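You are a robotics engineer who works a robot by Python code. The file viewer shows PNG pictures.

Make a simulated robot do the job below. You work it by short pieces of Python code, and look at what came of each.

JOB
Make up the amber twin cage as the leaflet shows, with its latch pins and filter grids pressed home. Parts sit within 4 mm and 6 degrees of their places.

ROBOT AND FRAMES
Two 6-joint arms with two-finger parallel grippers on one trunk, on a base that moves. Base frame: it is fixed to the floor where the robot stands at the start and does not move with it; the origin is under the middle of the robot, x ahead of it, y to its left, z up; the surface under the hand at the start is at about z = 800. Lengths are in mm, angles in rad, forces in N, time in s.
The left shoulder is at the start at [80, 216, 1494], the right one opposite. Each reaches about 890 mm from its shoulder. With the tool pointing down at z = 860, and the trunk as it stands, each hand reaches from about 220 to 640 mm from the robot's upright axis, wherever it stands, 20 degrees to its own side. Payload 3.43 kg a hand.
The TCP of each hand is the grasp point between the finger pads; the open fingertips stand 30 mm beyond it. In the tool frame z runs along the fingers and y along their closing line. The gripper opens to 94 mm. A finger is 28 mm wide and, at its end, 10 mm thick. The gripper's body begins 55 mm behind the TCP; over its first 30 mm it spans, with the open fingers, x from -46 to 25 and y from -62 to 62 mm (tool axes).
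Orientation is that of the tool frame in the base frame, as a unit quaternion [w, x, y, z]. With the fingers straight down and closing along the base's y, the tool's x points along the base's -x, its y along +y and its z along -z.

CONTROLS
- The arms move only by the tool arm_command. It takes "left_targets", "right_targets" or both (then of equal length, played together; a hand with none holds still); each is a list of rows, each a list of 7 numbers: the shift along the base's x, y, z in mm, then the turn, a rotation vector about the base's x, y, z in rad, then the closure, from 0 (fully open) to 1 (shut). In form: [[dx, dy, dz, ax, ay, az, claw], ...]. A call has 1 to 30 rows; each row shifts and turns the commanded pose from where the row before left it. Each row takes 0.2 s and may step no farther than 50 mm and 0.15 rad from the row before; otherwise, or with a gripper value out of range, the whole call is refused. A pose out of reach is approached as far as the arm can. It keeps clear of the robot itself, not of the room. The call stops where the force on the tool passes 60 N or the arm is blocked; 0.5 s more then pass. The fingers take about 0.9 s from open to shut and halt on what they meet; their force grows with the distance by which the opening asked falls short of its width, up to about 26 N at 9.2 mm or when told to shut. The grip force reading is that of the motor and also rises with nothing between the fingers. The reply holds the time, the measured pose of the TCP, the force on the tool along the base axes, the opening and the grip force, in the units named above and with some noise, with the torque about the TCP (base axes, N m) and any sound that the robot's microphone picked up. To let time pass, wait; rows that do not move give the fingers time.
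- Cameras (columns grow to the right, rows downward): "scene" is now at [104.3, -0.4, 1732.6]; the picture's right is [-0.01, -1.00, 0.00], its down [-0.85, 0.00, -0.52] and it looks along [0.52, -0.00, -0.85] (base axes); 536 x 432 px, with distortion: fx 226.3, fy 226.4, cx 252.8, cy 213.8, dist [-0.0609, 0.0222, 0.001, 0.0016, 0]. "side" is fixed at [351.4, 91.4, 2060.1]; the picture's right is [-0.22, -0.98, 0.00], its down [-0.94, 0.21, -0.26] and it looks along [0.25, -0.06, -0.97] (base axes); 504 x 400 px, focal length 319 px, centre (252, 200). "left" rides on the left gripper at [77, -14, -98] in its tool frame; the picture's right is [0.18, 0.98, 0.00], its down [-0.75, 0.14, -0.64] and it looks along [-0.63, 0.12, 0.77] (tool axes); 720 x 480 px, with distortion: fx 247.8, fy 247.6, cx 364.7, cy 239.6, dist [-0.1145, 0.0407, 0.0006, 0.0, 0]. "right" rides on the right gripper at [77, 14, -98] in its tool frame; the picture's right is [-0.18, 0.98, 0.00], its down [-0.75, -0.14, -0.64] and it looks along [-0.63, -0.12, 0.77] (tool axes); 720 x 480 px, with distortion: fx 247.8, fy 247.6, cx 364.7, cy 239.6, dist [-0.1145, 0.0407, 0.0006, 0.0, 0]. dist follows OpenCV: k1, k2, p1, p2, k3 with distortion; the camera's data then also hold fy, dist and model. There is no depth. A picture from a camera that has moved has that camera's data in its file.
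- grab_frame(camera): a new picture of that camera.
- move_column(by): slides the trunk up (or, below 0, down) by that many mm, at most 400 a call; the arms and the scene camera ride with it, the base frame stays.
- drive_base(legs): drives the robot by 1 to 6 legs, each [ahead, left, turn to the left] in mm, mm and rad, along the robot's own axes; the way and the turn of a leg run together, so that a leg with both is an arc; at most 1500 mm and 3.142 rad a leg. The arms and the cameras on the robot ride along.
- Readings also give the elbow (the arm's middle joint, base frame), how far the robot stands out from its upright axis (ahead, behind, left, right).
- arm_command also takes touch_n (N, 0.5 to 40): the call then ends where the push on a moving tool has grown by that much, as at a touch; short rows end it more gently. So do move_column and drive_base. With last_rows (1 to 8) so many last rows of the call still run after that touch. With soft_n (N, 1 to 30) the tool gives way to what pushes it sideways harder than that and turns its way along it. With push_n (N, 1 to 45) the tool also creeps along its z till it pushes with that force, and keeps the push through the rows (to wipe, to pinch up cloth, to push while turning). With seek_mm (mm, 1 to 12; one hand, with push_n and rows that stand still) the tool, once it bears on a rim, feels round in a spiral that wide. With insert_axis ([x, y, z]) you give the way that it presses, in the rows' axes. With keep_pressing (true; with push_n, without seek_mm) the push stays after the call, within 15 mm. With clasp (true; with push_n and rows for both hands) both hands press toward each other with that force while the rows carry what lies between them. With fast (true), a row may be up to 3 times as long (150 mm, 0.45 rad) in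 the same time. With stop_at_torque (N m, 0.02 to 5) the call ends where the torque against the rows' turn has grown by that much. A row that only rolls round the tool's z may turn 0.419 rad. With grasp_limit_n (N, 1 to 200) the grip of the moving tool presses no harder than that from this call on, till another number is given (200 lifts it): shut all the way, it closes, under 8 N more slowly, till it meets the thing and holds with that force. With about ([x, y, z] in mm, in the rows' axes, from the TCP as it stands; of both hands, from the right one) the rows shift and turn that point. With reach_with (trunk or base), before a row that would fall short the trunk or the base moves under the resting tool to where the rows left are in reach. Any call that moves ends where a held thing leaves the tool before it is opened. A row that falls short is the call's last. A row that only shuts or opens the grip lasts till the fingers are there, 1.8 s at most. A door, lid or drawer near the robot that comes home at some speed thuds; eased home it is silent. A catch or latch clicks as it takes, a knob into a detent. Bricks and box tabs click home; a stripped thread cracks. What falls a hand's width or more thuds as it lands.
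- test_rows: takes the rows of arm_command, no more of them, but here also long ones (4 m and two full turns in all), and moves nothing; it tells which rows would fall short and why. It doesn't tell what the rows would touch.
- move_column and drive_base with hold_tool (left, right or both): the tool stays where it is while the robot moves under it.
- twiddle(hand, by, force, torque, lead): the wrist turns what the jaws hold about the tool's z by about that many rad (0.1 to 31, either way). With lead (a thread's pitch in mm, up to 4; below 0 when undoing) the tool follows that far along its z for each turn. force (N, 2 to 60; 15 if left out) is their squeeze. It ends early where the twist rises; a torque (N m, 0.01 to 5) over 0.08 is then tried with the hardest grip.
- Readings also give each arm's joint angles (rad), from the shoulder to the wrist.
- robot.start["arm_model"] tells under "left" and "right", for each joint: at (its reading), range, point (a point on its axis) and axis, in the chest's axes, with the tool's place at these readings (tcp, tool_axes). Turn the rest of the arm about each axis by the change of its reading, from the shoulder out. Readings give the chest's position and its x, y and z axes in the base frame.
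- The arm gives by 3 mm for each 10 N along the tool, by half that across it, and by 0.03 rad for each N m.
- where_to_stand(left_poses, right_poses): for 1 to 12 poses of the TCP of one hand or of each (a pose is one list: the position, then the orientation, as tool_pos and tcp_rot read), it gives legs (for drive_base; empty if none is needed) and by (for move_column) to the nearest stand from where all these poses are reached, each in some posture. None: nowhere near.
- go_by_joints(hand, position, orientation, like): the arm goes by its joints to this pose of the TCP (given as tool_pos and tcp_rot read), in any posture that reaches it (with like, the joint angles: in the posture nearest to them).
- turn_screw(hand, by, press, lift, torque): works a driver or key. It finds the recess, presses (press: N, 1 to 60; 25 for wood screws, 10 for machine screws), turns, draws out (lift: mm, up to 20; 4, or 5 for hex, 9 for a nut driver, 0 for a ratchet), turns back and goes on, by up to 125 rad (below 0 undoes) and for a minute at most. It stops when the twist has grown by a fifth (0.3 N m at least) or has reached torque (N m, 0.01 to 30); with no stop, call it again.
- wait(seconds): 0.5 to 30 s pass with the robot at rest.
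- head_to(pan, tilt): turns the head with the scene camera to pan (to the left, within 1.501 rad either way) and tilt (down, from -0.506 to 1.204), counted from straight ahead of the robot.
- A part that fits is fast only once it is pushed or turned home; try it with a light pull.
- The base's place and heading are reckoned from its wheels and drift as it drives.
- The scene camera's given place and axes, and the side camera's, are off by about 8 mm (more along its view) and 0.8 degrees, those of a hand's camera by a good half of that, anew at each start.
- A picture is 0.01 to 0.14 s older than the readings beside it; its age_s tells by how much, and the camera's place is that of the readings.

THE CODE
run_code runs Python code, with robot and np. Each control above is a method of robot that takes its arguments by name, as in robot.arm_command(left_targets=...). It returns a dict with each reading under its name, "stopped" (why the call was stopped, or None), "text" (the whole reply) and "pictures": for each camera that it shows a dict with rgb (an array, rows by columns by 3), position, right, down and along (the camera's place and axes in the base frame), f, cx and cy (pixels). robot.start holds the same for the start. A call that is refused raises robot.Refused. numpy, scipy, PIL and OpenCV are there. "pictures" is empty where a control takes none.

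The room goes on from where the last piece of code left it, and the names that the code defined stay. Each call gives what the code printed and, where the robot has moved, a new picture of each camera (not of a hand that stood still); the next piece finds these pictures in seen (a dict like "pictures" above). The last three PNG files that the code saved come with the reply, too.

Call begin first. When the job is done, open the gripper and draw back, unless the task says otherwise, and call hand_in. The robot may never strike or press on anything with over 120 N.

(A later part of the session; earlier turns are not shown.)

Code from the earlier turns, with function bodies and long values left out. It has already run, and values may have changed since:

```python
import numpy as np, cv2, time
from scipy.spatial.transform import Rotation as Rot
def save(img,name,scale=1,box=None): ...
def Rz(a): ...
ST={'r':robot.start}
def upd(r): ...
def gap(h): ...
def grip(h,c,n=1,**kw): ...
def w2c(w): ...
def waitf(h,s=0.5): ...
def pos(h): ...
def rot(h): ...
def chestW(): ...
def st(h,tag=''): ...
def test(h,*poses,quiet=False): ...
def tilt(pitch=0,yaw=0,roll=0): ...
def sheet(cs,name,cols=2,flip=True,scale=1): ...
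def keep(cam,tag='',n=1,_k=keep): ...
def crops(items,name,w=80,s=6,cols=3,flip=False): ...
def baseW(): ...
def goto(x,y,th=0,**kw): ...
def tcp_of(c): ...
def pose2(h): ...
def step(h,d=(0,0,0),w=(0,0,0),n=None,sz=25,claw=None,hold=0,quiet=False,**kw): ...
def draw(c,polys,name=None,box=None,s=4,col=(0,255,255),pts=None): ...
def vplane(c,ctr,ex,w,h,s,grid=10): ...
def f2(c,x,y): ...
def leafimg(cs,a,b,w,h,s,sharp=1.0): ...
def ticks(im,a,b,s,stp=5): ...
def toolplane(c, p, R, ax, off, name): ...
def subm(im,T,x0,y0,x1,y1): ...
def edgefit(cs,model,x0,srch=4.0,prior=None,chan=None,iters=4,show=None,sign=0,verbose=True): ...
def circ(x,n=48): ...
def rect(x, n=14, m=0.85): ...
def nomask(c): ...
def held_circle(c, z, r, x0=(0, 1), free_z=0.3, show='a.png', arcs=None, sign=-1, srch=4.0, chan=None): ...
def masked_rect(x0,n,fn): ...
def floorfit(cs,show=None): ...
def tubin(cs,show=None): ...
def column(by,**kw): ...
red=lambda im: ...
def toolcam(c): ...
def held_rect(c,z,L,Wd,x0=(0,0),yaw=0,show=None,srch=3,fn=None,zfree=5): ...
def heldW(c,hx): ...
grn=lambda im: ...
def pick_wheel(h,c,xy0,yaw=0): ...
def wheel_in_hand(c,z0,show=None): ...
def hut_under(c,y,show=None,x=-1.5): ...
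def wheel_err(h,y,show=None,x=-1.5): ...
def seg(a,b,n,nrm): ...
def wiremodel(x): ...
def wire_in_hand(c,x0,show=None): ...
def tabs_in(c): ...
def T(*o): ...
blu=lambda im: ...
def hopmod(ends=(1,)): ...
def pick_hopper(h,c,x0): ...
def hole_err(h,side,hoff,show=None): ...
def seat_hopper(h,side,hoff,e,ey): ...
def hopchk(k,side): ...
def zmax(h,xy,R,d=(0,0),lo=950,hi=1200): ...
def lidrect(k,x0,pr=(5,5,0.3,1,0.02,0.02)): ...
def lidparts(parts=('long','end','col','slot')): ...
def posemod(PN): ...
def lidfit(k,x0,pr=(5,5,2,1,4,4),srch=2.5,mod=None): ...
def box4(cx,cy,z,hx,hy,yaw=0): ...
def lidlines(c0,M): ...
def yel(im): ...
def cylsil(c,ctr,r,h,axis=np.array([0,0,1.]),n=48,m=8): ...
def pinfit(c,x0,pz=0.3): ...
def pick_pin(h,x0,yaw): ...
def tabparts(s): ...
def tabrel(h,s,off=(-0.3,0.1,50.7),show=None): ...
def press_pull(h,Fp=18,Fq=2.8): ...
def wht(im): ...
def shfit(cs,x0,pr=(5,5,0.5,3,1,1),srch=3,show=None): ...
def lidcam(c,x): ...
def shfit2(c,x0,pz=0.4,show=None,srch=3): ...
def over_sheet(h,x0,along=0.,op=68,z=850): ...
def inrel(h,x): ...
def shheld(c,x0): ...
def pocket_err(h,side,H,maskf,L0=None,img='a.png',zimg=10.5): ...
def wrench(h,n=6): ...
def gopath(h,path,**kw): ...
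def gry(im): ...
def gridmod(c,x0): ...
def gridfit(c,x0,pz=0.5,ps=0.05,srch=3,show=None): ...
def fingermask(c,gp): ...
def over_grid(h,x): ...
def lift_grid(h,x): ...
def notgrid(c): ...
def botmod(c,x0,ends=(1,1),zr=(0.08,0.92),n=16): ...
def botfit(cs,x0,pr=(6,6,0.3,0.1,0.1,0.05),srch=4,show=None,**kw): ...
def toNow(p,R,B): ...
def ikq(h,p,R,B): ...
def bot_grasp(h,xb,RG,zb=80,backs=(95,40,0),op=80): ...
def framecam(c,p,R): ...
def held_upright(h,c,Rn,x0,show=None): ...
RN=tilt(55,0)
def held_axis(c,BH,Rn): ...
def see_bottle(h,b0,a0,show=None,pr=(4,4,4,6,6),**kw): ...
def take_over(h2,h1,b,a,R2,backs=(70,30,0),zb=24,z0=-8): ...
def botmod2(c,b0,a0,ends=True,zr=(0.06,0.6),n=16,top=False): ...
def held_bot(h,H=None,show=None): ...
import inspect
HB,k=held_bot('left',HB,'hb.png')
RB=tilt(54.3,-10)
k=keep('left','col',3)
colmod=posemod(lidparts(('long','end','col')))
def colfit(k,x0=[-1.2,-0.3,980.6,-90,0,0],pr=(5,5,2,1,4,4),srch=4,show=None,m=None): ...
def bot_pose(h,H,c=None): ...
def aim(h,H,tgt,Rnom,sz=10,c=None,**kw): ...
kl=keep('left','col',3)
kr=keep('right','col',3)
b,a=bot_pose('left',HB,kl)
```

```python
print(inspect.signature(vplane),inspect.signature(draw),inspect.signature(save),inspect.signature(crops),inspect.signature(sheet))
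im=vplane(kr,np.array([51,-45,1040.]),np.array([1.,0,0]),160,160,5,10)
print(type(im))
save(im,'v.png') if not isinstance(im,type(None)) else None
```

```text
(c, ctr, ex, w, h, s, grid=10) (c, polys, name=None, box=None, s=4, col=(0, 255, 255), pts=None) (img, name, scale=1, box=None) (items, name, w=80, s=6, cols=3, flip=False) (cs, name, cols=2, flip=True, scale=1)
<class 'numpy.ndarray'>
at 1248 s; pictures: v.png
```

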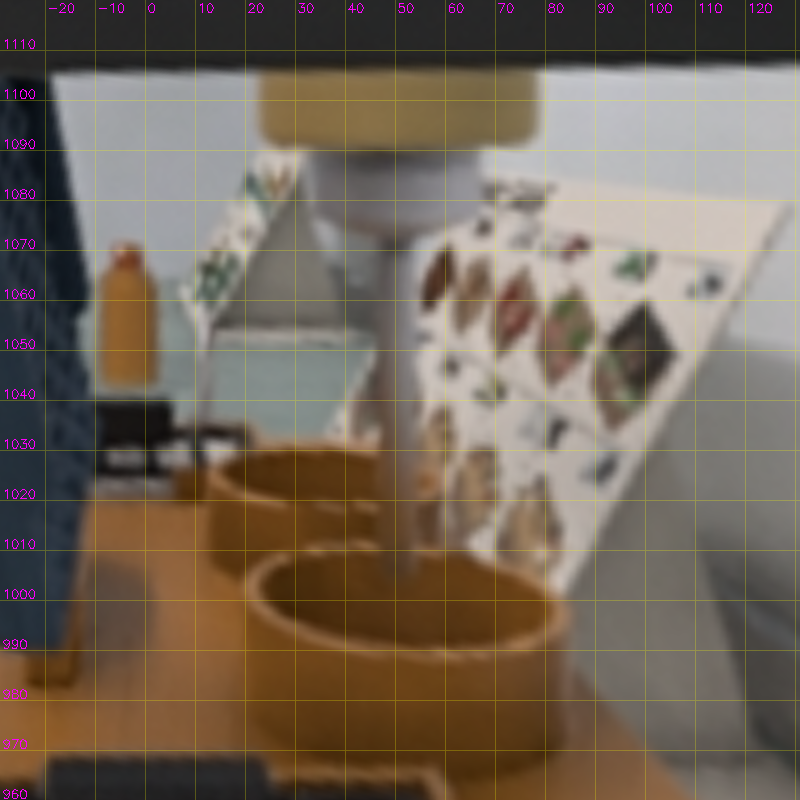

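```python
r=step('left',[0.5,0,-40],sz=8,touch_n=2.5,hold=2)
def views(hh,ho,cy,name='v.png'):
    kl=keep(hh,'col',3);kr=keep(ho,'col',3)
    ims=[]
    for k in (kl,kr):
        v=np.array([51,cy,1020.])-k['position'];v[2]=0;v/=np.linalg.norm(v);ex=np.cross(v,[0,0,1.])
        ims.append(vplane(k,np.array([51,cy,1030.]),ex,110,130,5,10))
    save(np.hstack(ims),name);return kl,kr
kl,kr=views('left','right',-45)
b,a=bot_pose('left',HB,kl);print(b+100*a,b+187*a,a)
```

```text
left pos [  61.4  -46.2 1121.3] yaw -9.9 z [ 0.8   -0.133 -0.585] F [ 0.8  0.2 -1.6] M [-0.02 -0.05  0.  ] gap 58.7 grip 26.1 stop: None t 1250.0
[  50.969  -43.578 1051.307] [ 51.033 -43.139 964.298] [ 0.001  0.005 -1.   ]
at 1250 s; pictures: scene, left, side, v.png
```

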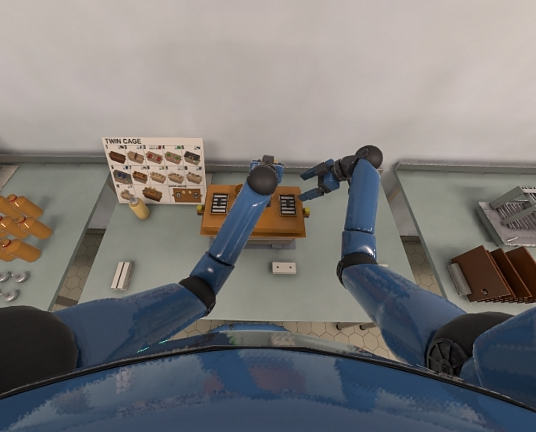

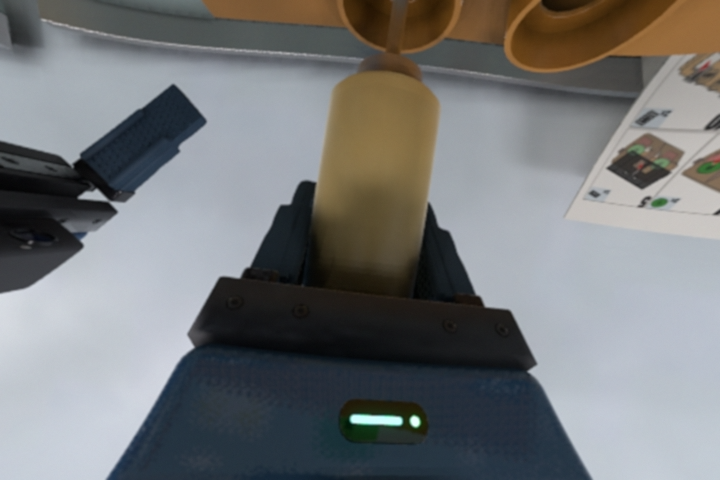

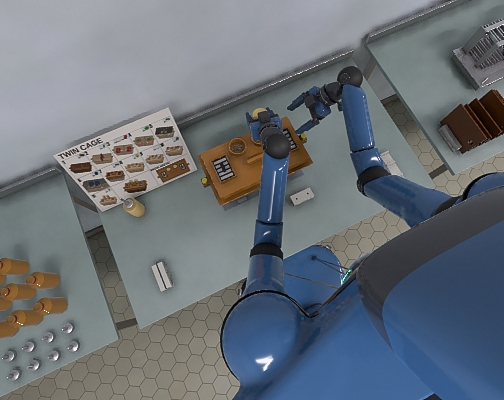

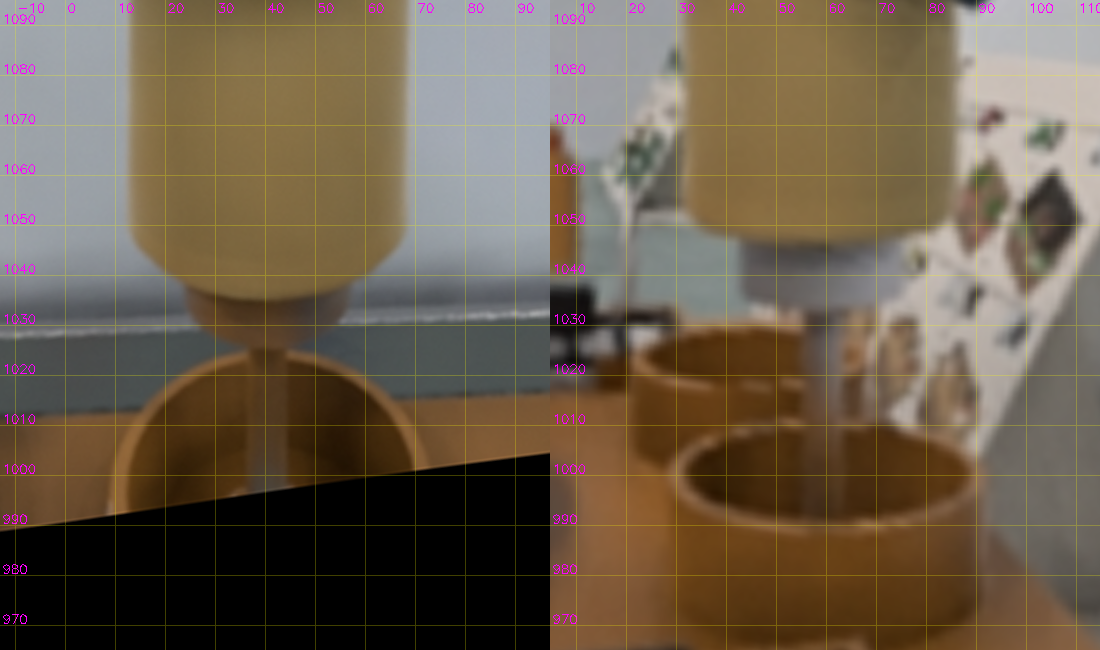

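```python
r=step('left',[1.3,0,-40],sz=6,touch_n=2.5,hold=2)
kl,kr=views('left','right',-45)
b,a=bot_pose('left',HB,kl);print(b+100*a,b+187*a,a)
```

```text
left pos [  61.2  -46.8 1083.2] yaw -9.9 z [ 0.8   -0.133 -0.585] F [ 0.2  0.4 -2.6] M [-0.   -0.05  0.02] gap 58.7 grip 25.8 stop: None t 1252.2
[  52.627  -44.329 1013.072] [ 52.51  -44.032 926.062] [-0.001  0.003 -1.   ]
at 1252 s; pictures: scene, left, side, v.png
```

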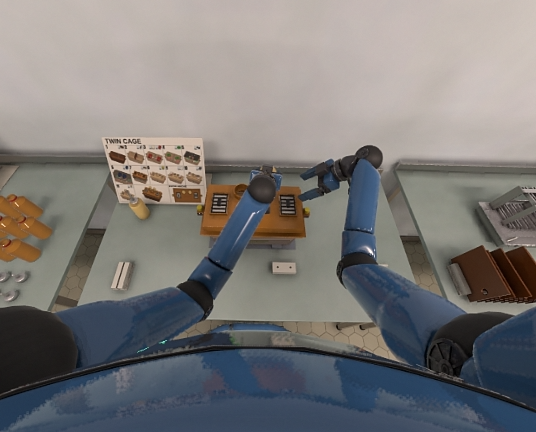

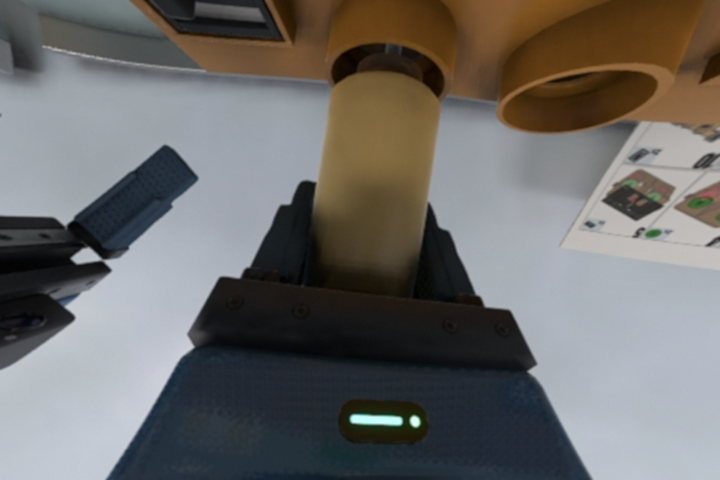

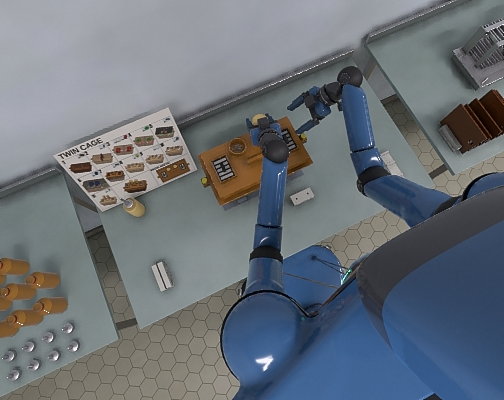

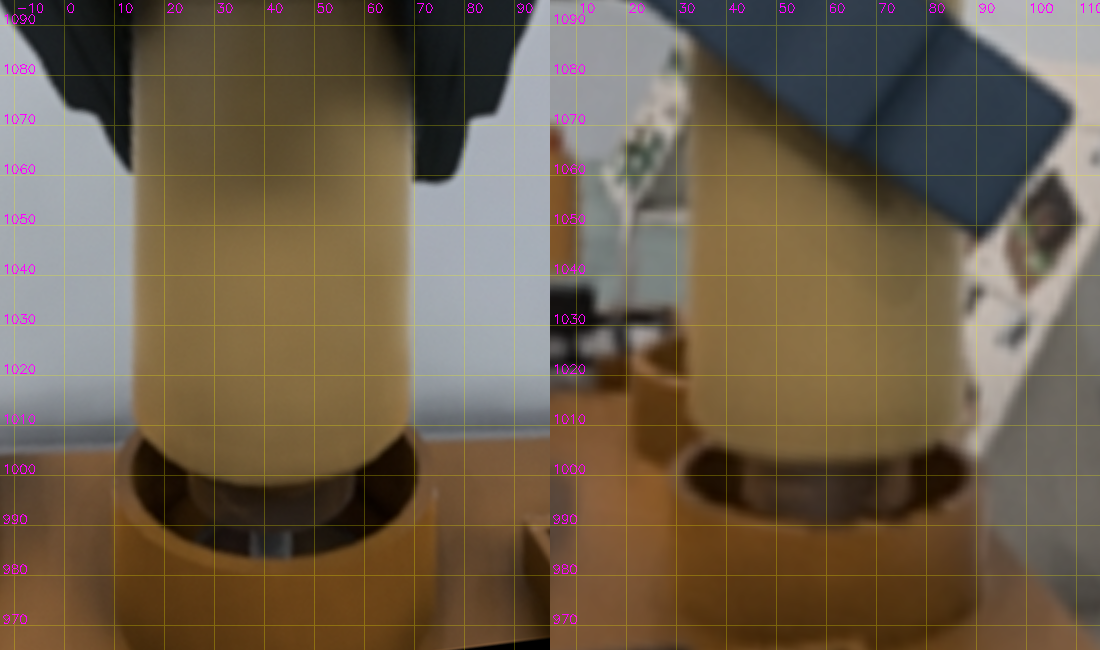

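```python
r=step('left',[0.3,-0.5,-20],sz=3,touch_n=3,hold=2)
if not r['stopped']: r=step('left',[0,0,-16],sz=2,touch_n=3,hold=2)
print(r['text'][:600])
kl,kr=views('left','right',-45)
b,a=bot_pose('left',HB,kl);print(b+100*a,b+187*a,a)
```

```text
left pos [  63.1  -47.5 1070.2] yaw -9.9 z [ 0.8   -0.133 -0.585] F [-0.3  0.5 -2.2] M [-0.01 -0.02  0.01] gap 58.7 grip 25.3 stop: stopped in row 6 (left hand): the force on the tool changed by as much as was asked; the commanded pose now lies on the row's line, as far along as the tool got t 1253.8
   >> stopped in row 6 (left hand): the force on the tool changed by as much as was asked; the commanded pose now lies on the row's line, as far along as the tool got
clock: 1253.8
left_tool_pos: [869.6, -35.1, 1070.2]
left_tcp_rot: [0.455, -0.029, 0.89, 0.021]
left_contact_force: [-0.4, 0.4, -2.2]
left_moment: [-0.01, -0.02, 0.01]
left_finger_gap: 58.7
left_grasp_force: 25.3
left_joint angles: [-0.552, 0.305, 0.0, 1.607, -0.354, -1.031, 0.403]
left_elbow: [405.4, 44.0, 1121.1]
right_tool_pos: [870.0, -177.8, 1071.2]
right_tcp_rot: [-0.244, 0.682, -0.639, -0.26]
right_contact_force: [0.3, 0.1, -1.0]
right_moment: [-0.05, -0.02, -0.02]
right_finger_gap: 84.1
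right_grasp_force: 0.1
right_joint angles: [0.218, 0.459, 0.0, 1.48, 0.766, -1.862, -1.342]
right_elb
[  53.51   -45.701 1000.344] [ 53.371 -45.426 913.334] [-0.002  0.003 -1.   ]
at 1254 s; pictures: scene, left, side, v.png
```

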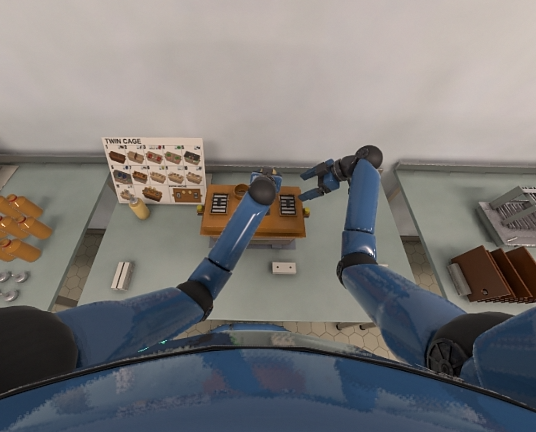

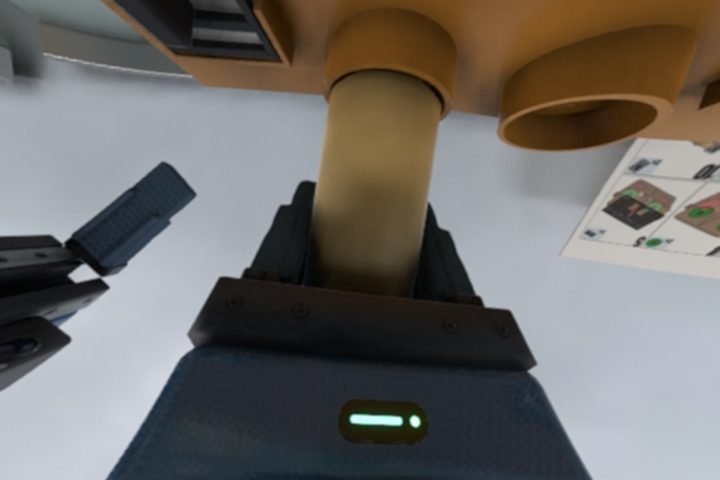

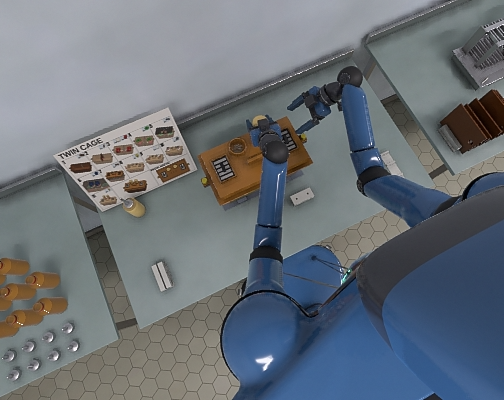

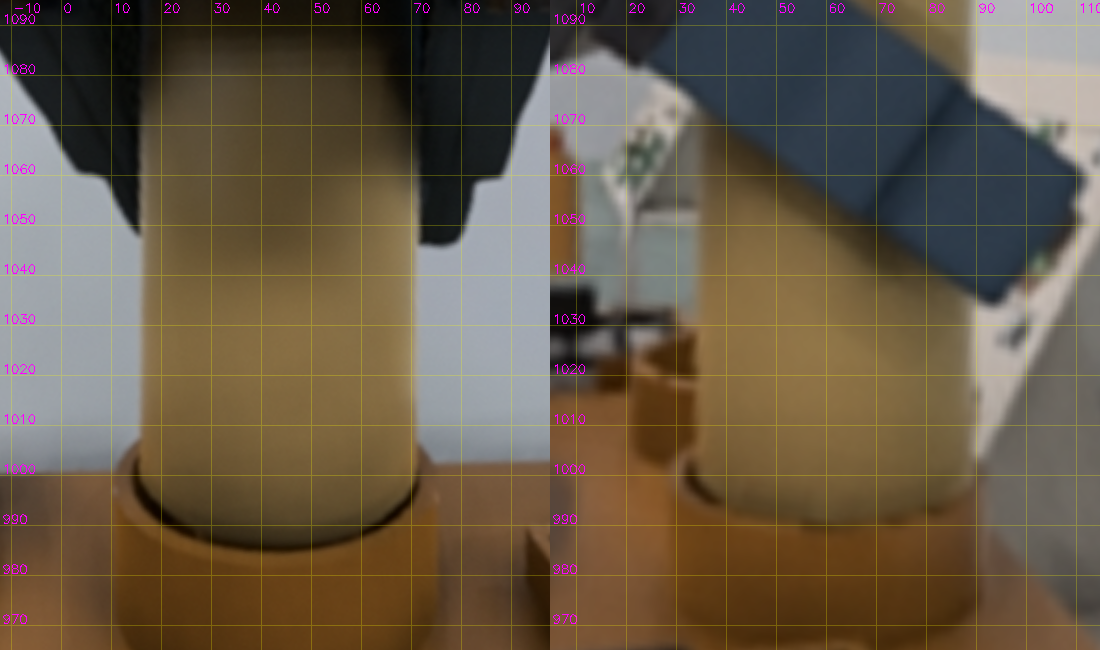

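```python
r=step('left',[-1.5,0.3,0.5],n=1,hold=2)
r=step('left',[0,0,-14],sz=2,touch_n=3,hold=2)
kl,kr=views('left','right',-45)
b,a=bot_pose('left',HB,kl);print(b+100*a,b+187*a,a)
```

```text
left pos [  62.2  -46.8 1071.5] yaw -9.9 z [ 0.8   -0.133 -0.585] F [-0.   0.4 -2.9] M [-0.02 -0.03  0.01] gap 58.7 grip 25.7 stop: None t 1254.5
 left pos [  61.2  -47.1 1056.9] yaw -9.9 z [ 0.8   -0.133 -0.585] F [-0.4  0.8 -3.5] M [-0.03 -0.01 -0.01] gap 58.7 grip 25.8 stop: None t 1256.5
[ 52.388 -45.607 987.034] [ 52.315 -45.363 900.024] [-0.001  0.003 -1.   ]
at 1257 s; pictures: scene, left, side, v.png
```

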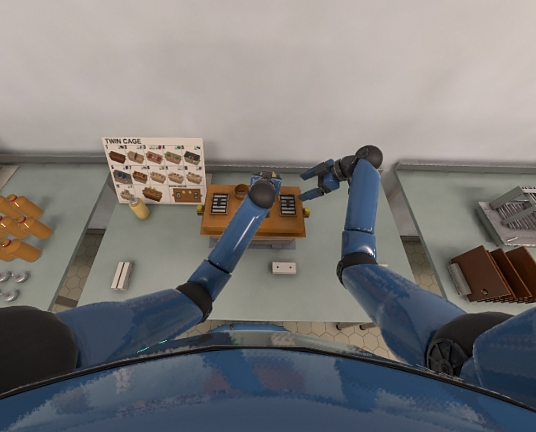

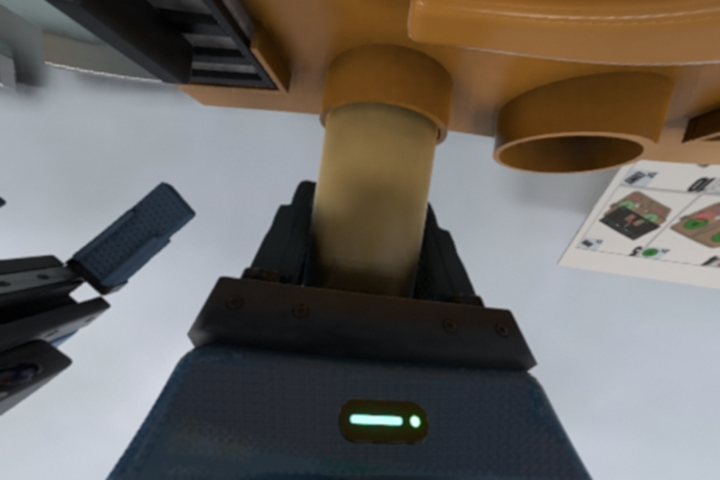

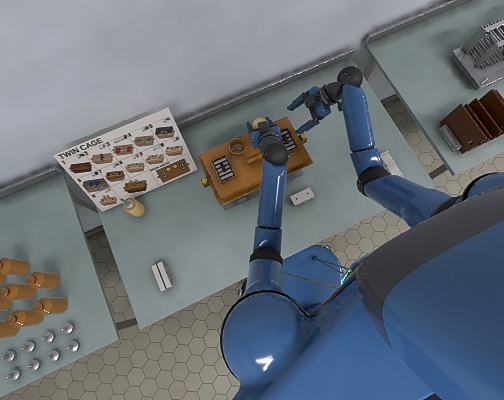

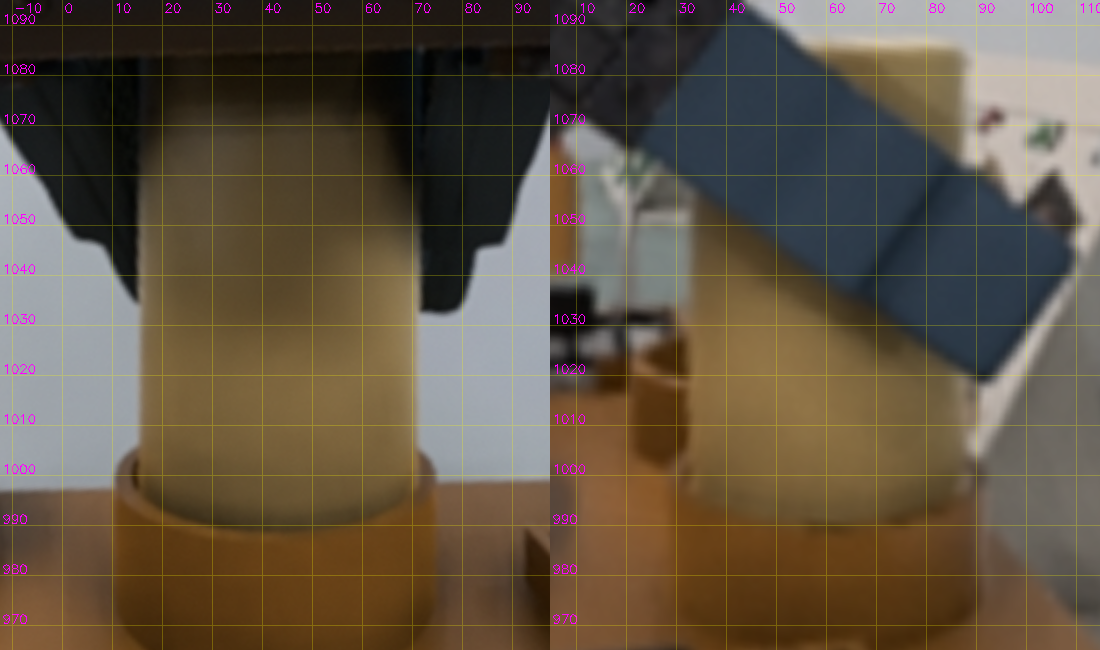

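```python
r=step('left',[0,0,-12],sz=1,touch_n=4,hold=2)
print(waitf('left',0.6))
kl,kr=views('left','right',-45)
b,a=bot_pose('left',HB,kl);print(b+100*a,b+187*a,a)
```

```text
left pos [  60.9  -47.7 1050.5] yaw -9.9 z [ 0.798 -0.135 -0.587] F [-1.1 -0.3 -0.7] M [-0.02 -0.   -0.01] gap 58.7 grip 26.4 stop: stopped in row 11 (left hand): the force on the tool changed by as much as was asked; the commanded pose now lies on the row's line, as far along as the tool got t 1259.2
   >> stopped in row 11 (left hand): the force on the tool changed by as much as was asked; the commanded pose now lies on the row's line, as far along as the tool got
wait left pos [  61.3  -47.6 1050.5] yaw -10.0 z [ 0.798 -0.136 -0.587] F [-0.1  0.3 -1.6] M [-0.03 -0.01 -0.01] gap 58.7 grip 26.0 stop: None t 1259.8
{'stopped': None, 'text': 'clock: 1259.8\nleft_tool_pos: [867.8, -35.6, 1050.5]\nleft_tcp_rot: [0.454, -0.029, 0.89, 0.019]\nleft_contact_force: [-0.2, 0.3, -1.6]\nleft_mean force: [-0.46, -0.32, -1.65]\nleft_moment: [-0.03, -0.02, -0.01]\nleft_finger_gap: 58.7\nleft_grasp_force: 26.0\nleft_joint angles: [-0.552, 0.291, 0.0, 1.566, -0.367, -0.979, 0.428]\nleft_elbow: [399.5, 46.7, 1118.9]\nright_tool_pos: [869.7, -177.8, 1071.4]\nright_tcp_rot: [-0.244, 0.682, -0.639, -0.259]\nright_contact_force: [0.0, -0.6, 0.0]\nright_mean force: [0.06, 0.14, -0.09]\nright_moment: [0.0, -0.02, -0.03]\nright_finger_gap: 84.1\nright_grasp_force: 0.1\nright_joint angles: [0.218, 0.459, 0.0, 1.48, 0.766, -1.862, -1.342]\nright_elbow: [567.0, -325.9, 1143.5]\ntrunk travel left (down, up): [-785.0, 55.0]\nrobot x, y, heading: [243.5, -146.0, 0.249]\nstands out: [670.0, 379.0, 368.0, 381.0]\nchest position: [245.2, -141.6, 1453.2]\nchest axes: [[0.9684, 0.2494, -0.0004], [-0.2494, 0.9684, 0.0001], [0.0005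, 0.0, 1.0]]\nhead pan, tilt: [0.002, 1.021]', 'clock': 1259.8, 'left_tool_pos': [867.8, -35.6, 1050.5], 'left_tcp_rot': [0.454, -0.029, 0.89, 0.019], 'left_contact_force': [-0.2, 0.3, -1.6], 'left_mean force': [-0.46, -0.32, -1.65], 'left_moment': [-0.03, -0.02, -0.01], 'left_finger_gap': 58.7, 'left_grasp_force': 26.0, 'left_joint angles': [-0.552, 0.291, 0.0, 1.566, -0.367, -0.979, 0.428], 'left_elbow': [399.5, 46.7, 1118.9], 'right_tool_pos': [869.7, -177.8, 1071.4], 'right_tcp_rot': [-0.244, 0.682, -0.639, -0.259], 'right_contact_force': [0.0, -0.6, 0.0], 'right_mean force': [0.06, 0.14, -0.09], 'right_moment': [0.0, -0.02, -0.03], 'right_finger_gap': 84.1, 'right_grasp_force': 0.1, 'right_joint angles': [0.218, 0.459, 0.0, 1.48, 0.766, -1.862, -1.342], 'right_elbow': [567.0, -325.9, 1143.5], 'trunk travel left (down, up)': [-785.0, 55.0], 'robot x, y, heading': [243.5, -146.0, 0.249], 'stands out': [670.0, 379.0, 368.0, 381.0], 'chest position': [245.2, -141.6, 1453.2], 'chest axes': [[0.9684, 0.2494, -0.0004], [-0.2494, 0.9684, 0.0001], [0.0005, 0.0, 1.0]], 'head pan, tilt': [0.002, 1.021], 'pictures': {}}
[ 53.081 -44.719 980.807] [ 52.991 -44.414 893.797] [-0.001  0.004 -1.   ]
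at 1260 s; pictures: scene, left, side, v.png
```

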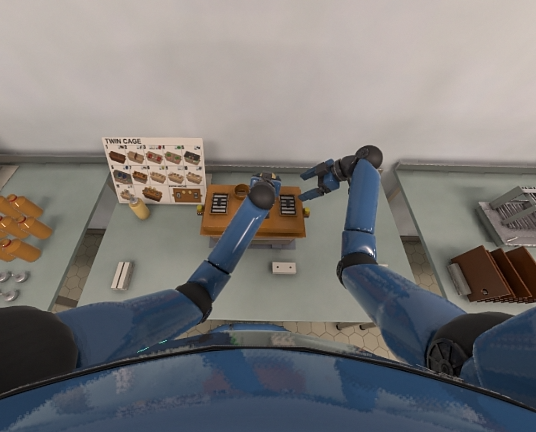

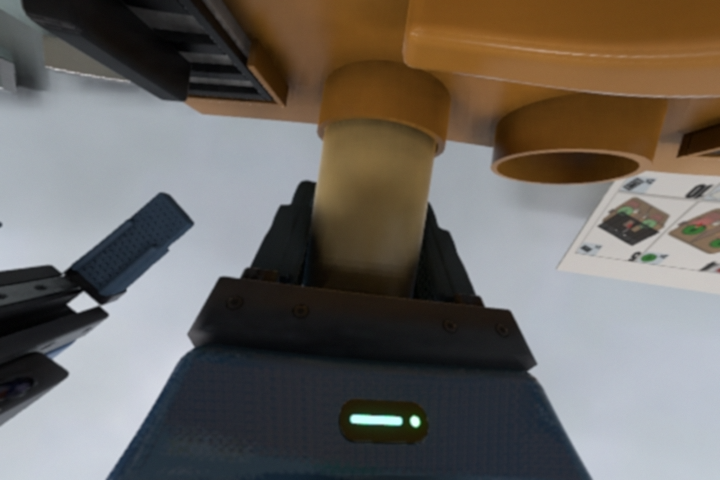

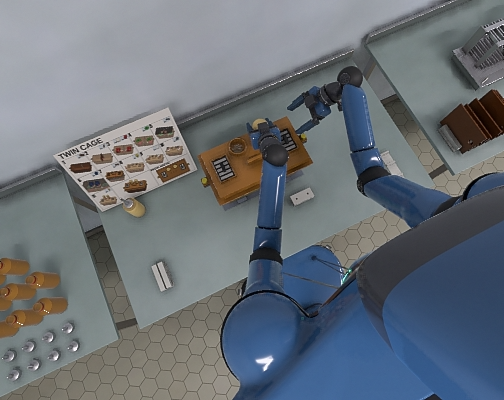

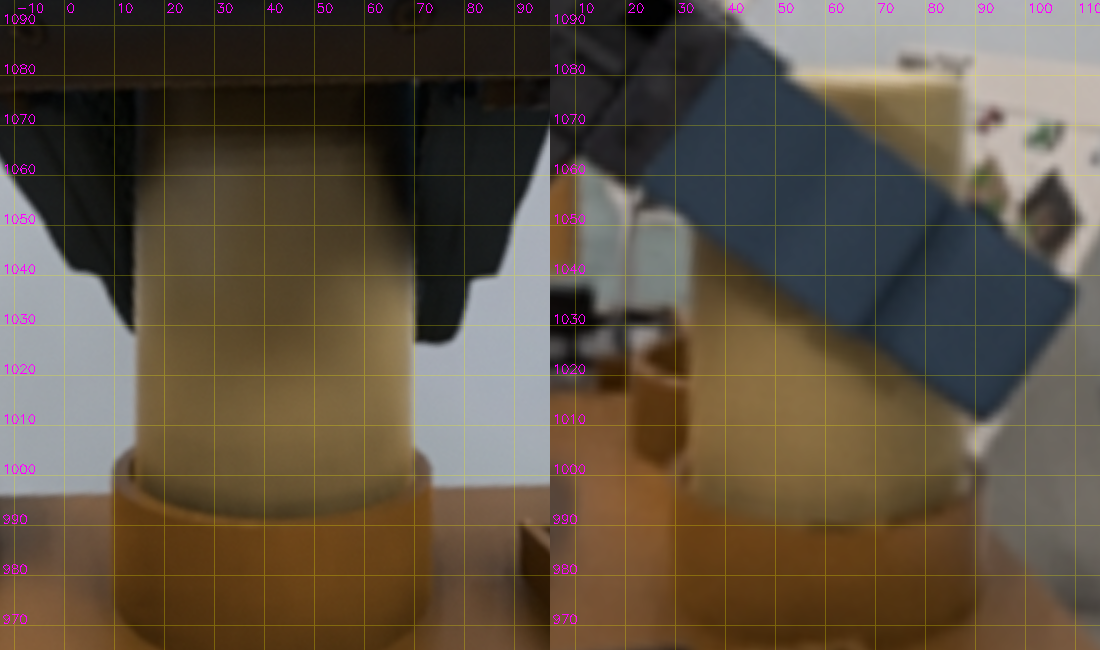

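```python
grip('left',w2c(72),n=3)
upd(robot.wait(seconds=0.6));st('left')
z=rot('left')[:,2]
r=step('left',-z*45,sz=8,touch_n=3)
if not r['stopped']: r=step('left',-z*50,sz=15,touch_n=5,hold=1)
kl,kr=views('left','right',-45)
```

```text
grip left pos [  62.4  -48.9 1051.8] yaw -9.9 z [ 0.799 -0.134 -0.587] F [ 0.8 -1.2 -1.2] M [ 0.    0.   -0.03] gap 72.4 grip 0.1 stop: None t 1260.9
 left pos [  62.2  -48.8 1051.7] yaw -10.1 z [ 0.799 -0.139 -0.585] F [-0.2  0.1  0.8] M [0.02 0.05 0.05] gap 72.4 grip 0.1 stop: None t 1261.5
 left pos [  24.   -40.  1076.5] yaw -10.1 z [ 0.799 -0.139 -0.585] F [0.3 0.5 0.7] M [ 0.    0.01 -0.01] gap 72.4 grip 0.1 stop: None t 1263.8
 left pos [ -15.2  -35.  1107.3] yaw -10.1 z [ 0.799 -0.139 -0.585] F [-0.9  0.5  0.7] M [ 0.01 -0.    0.  ] gap 72.4 grip 0.2 stop: None t 1266.1
at 1266 s; pictures: scene, left, side, v.png
```

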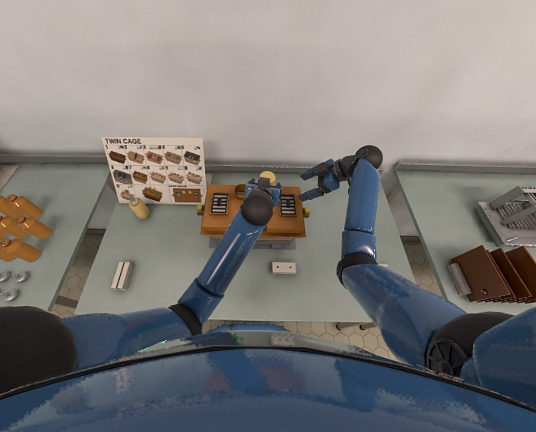

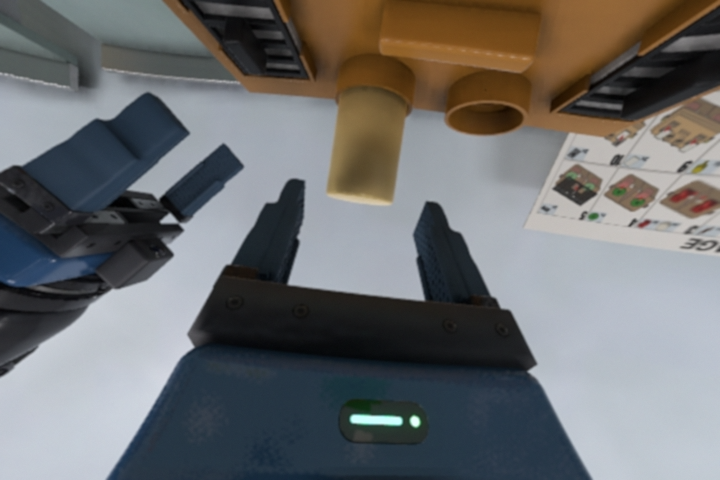

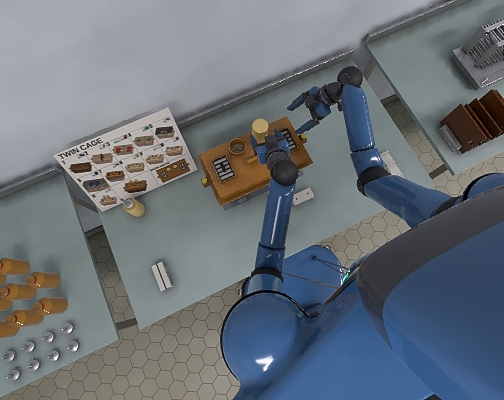

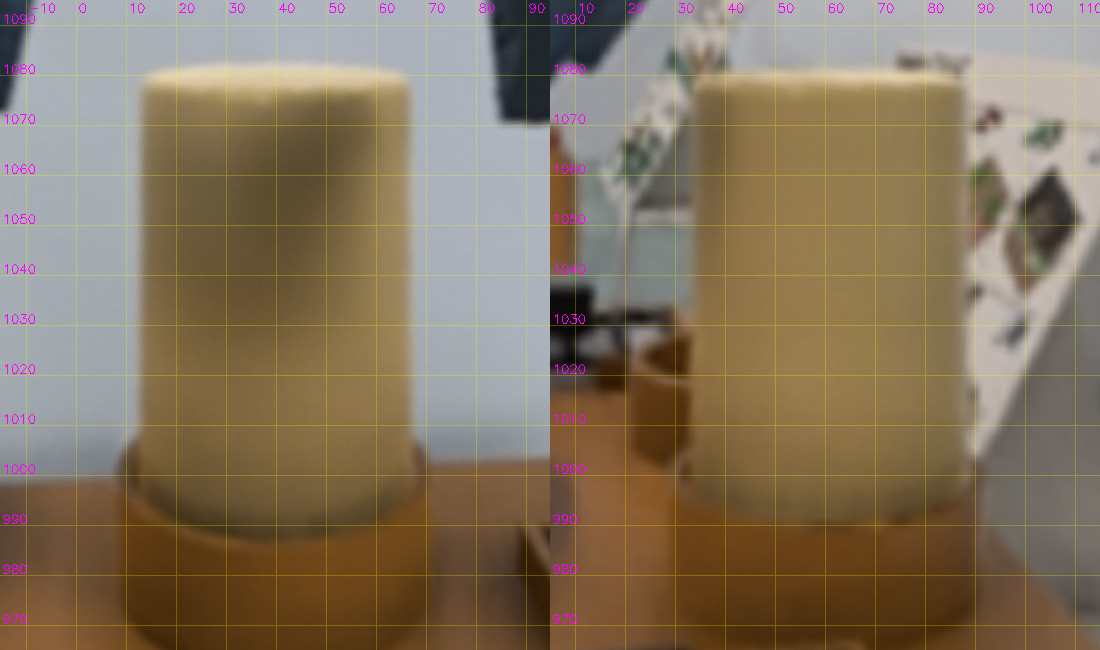

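```python
print(gopath('right',[(np.array([-10,-260,1120.]),tilt(45,65)),(np.array([-120,-330,1170.]),tilt(50,45))],step=30))
RG=tilt(55,5)
print(test('left',(np.array([-110,0,1160.]),tilt(55,-5)),(np.array([-130,300,1130.]),tilt(55,5)),(np.array([-70,485,1000.]),RG),(np.array([58,497.7,880.]),RG)))
print(gopath('left',[(np.array([-110,0,1160.]),tilt(55,-5)),(np.array([-130,300,1130.]),tilt(55,5)),(np.array([-70,485,1000.]),RG)],step=35))
```

```text
right 2 rows: every row is in reach
 right pos [-116.7 -328.7 1170.4] yaw 45.3 z [ 0.542  0.543 -0.642] F [-0.4  0.3  1.7] M [ 0.03 -0.03  0.02] gap 84.1 grip 0.1 stop: None t 1269.1
True
left 8 rows: every row is in reach
True
left 6 rows: every row is in reach
 left pos [ -69.7  484.9 1000.7] yaw 5.4 z [ 0.818  0.075 -0.57 ] F [ 0.3  0.1 -0.4] M [ 0.01 -0.01 -0.01] gap 72.4 grip 0.0 stop: None t 1274.9
True
at 1275 s; pictures: scene, right, left, side
```

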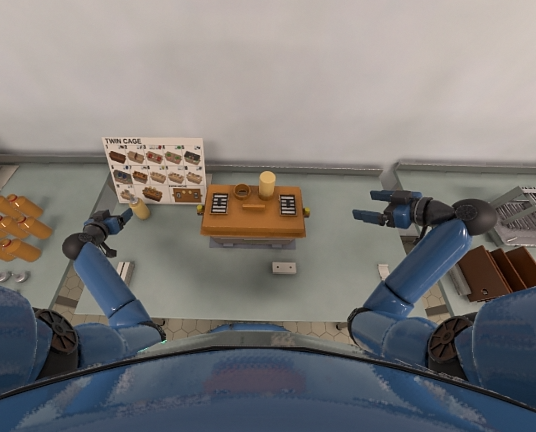

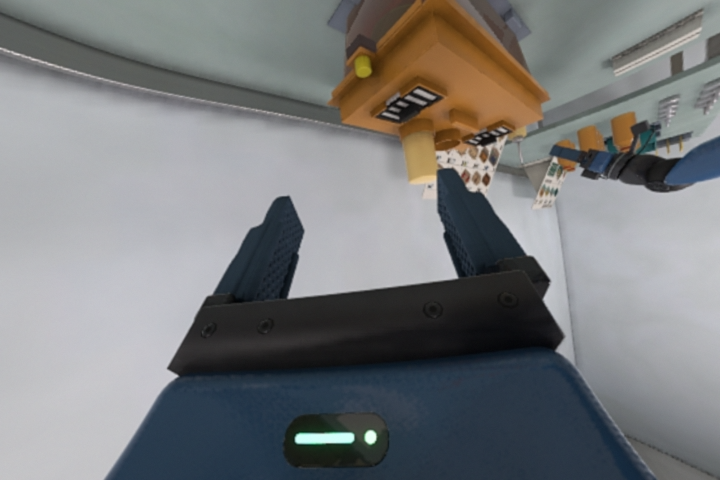

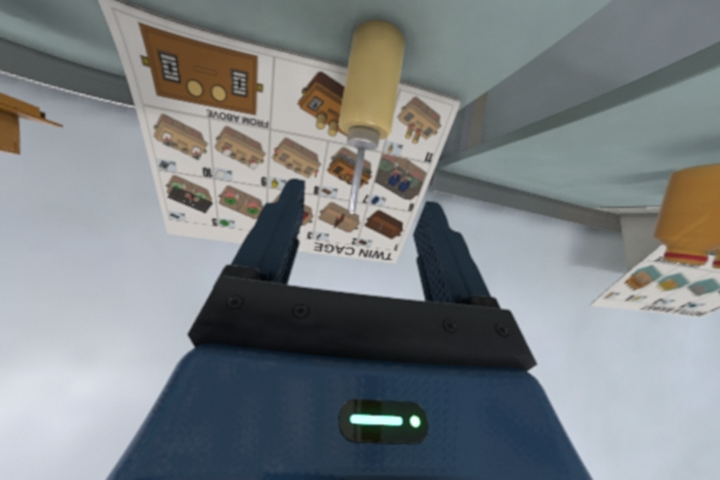

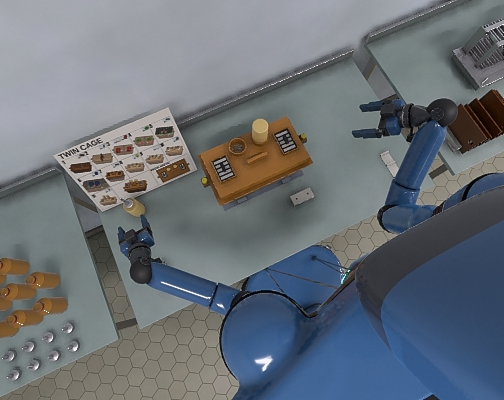

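```python
upd(robot.wait(seconds=0.5));c=keep('left','botL',3)
x=np.array([58,497.7,800,0,0,27.4])
x=edgefit([fingermask(c,gap('left'))],botmod(c,x),list(x),prior=[6,6,0.5,2,2,0.03],srch=5,chan=yel,sign=-1,show='b.png')
c,x=bot_grasp('left',x[:2],RG,backs=(95,40))
```

```text
fit [ 59.85 496.94 799.78   2.29   0.43  27.39] n 44 med 0.12 inl 0.98
 left pos [-18.5 488.8 935.4] yaw 4.7 z [ 0.812  0.069 -0.58 ] F [-0.4  0.2 -0.3] M [-0.01 -0.01  0.01] gap 79.6 grip 0.1 stop: None t 1279.1
fit [ 58.88 497.15 799.51   0.97   0.47  27.39] n 44 med 0.11 inl 0.93
 grasp point in tool [ 1.21  1.06 95.96]
 left pos [ 25.6 493.7 903. ] yaw 4.9 z [ 0.813  0.067 -0.579] F [ 0.6  0.4 -0.1] M [-0.01 -0.05  0.02] gap 79.6 grip 0.0 stop: None t 1282.4
fit [ 58.66 497.22 801.58   5.49   1.03  27.39] n 41 med 0.09 inl 0.93
 grasp point in tool [ 0.45  1.81 39.07]
at 1283 s; pictures: scene, left, side, b.png
```

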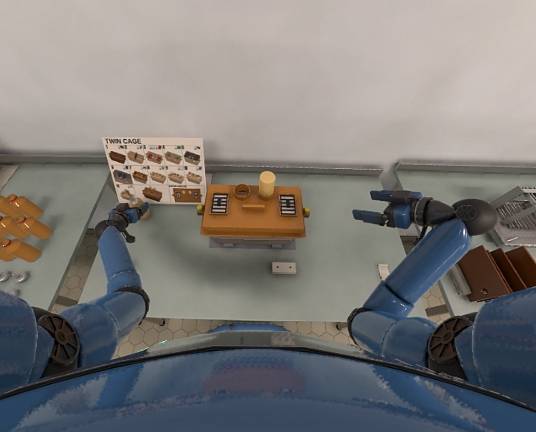

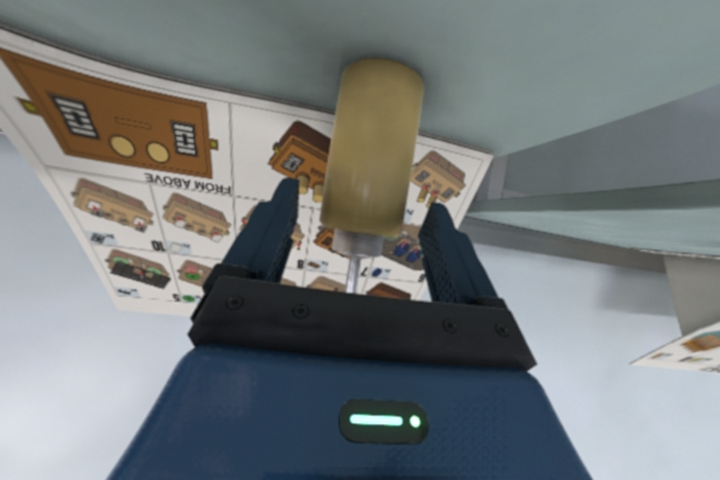

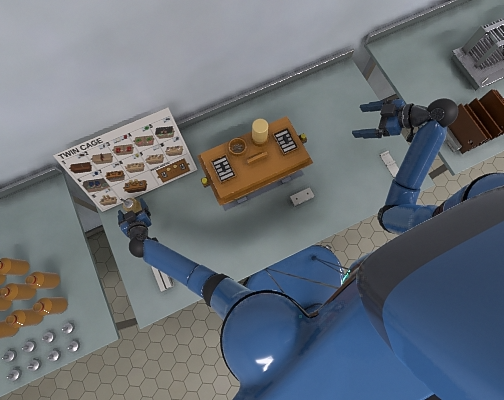

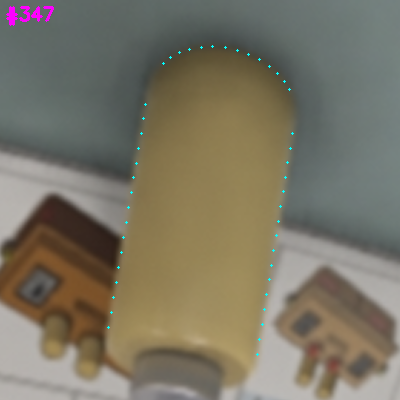

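```python
p,Rc=tcp_of(c);g=np.array([x[0],x[1],880.5]);off=Rc@np.array([0,-0.9,0])
r=step('left',g+off-p,w=Rot.from_matrix(RG@Rc.T).as_rotvec(),sz=6,touch_n=3,hold=2)
upd(robot.wait(seconds=0.5));c=keep('left','botL',3)
x=edgefit([fingermask(c,gap('left'))],botmod(c,x),list(x),prior=[6,6,0.5,2,2,0.03],srch=4,chan=yel,sign=-1);p,Rc=tcp_of(c)
print((Rc.T@(x[:3]+[0,0,80]-p)).round(2))
```

```text
left pos [ 57.  498.3 879.1] yaw 5.1 z [ 0.818  0.071 -0.571] F [ 0.9 -0.2 -0.2] M [0.02 0.01 0.01] gap 79.6 grip 0.0 stop: None t 1285.2
fit [ 56.9  497.38 801.29  -3.99   1.06  27.39] n 34 med 0.09 inl 0.94
[-1.26 -0.61 -1.98]
at 1286 s; pictures: scene, left, side
```

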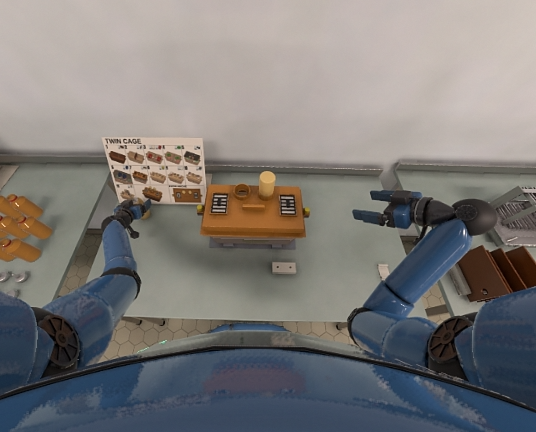

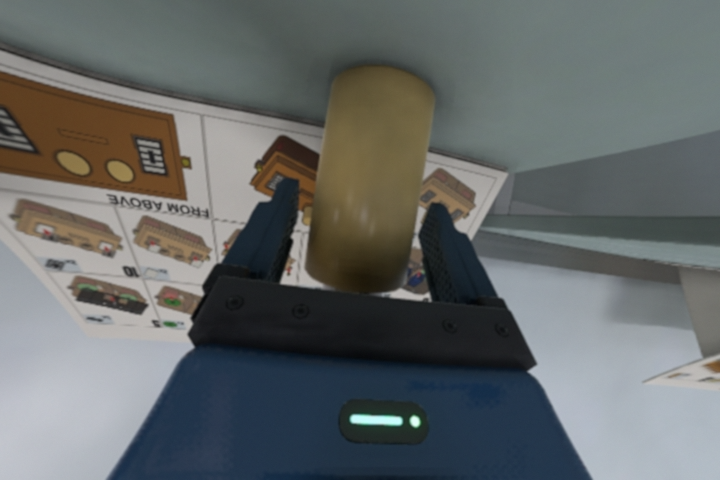

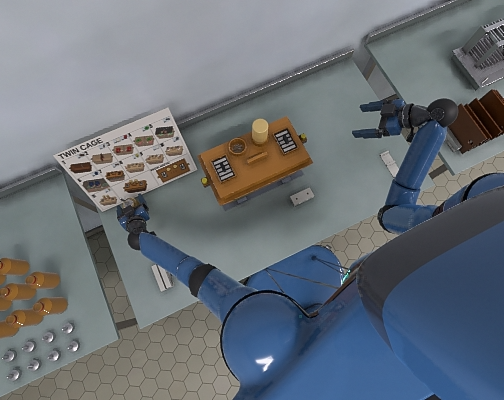

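```python
r=step('left',[0.5,-1.3,0.8],n=1,hold=2,quiet=True)
grip('left',w2c(62),n=2)
grip('left',1.0,grasp_limit_n=200)
upd(robot.wait(seconds=0.6));st('left')
r=step('left',[-2,0,25],sz=5,hold=1)
r=step('left',[-40,0,45],sz=15,hold=2)
upd(robot.wait(seconds=0.5));print(ST['r']['left_mean force'])
c=keep('left','botL',3);BH=held_upright('left',c,RN,[0,0,-80,0,0,27.4],show='b.png')
```

```text
grip left pos [ 57.7 497.3 879.6] yaw 5.2 z [ 0.818  0.072 -0.571] F [-0.2  0.8 -0.2] M [-0.03 -0.    0.03] gap 61.6 grip 0.1 stop: None t 1287.3
grip left pos [ 58.  495.4 879.2] yaw 5.3 z [ 0.817  0.075 -0.572] F [0.  0.9 1.2] M [ 0.05 -0.   -0.01] gap 58.7 grip 25.7 stop: None t 1288.6
 left pos [ 58.  495.4 879.2] yaw 5.3 z [ 0.817  0.077 -0.572] F [1.1 0.  1.3] M [ 0.03  0.03 -0.01] gap 58.7 grip 26.3 stop: None t 1289.2
 left pos [ 56.3 496.3 902.1] yaw 5.4 z [ 0.815  0.076 -0.574] F [-0.6 -0.5 -3.7] M [0.02 0.   0.05] gap 58.7 grip 25.8 stop: None t 1290.8
 left pos [ 14.9 496.8 948.9] yaw 5.2 z [ 0.818  0.073 -0.571] F [ 0.5  0.2 -1.8] M [0.03 0.03 0.  ] gap 58.7 grip 25.9 stop: None t 1292.5
[-0.39, 0.06, -2.41]
fit [ -1.     0.86 -79.67  -5.89   5.98  27.4 ] n 22 med 0.05 inl 0.95
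at 1293 s; pictures: scene, left, side, b.png
```

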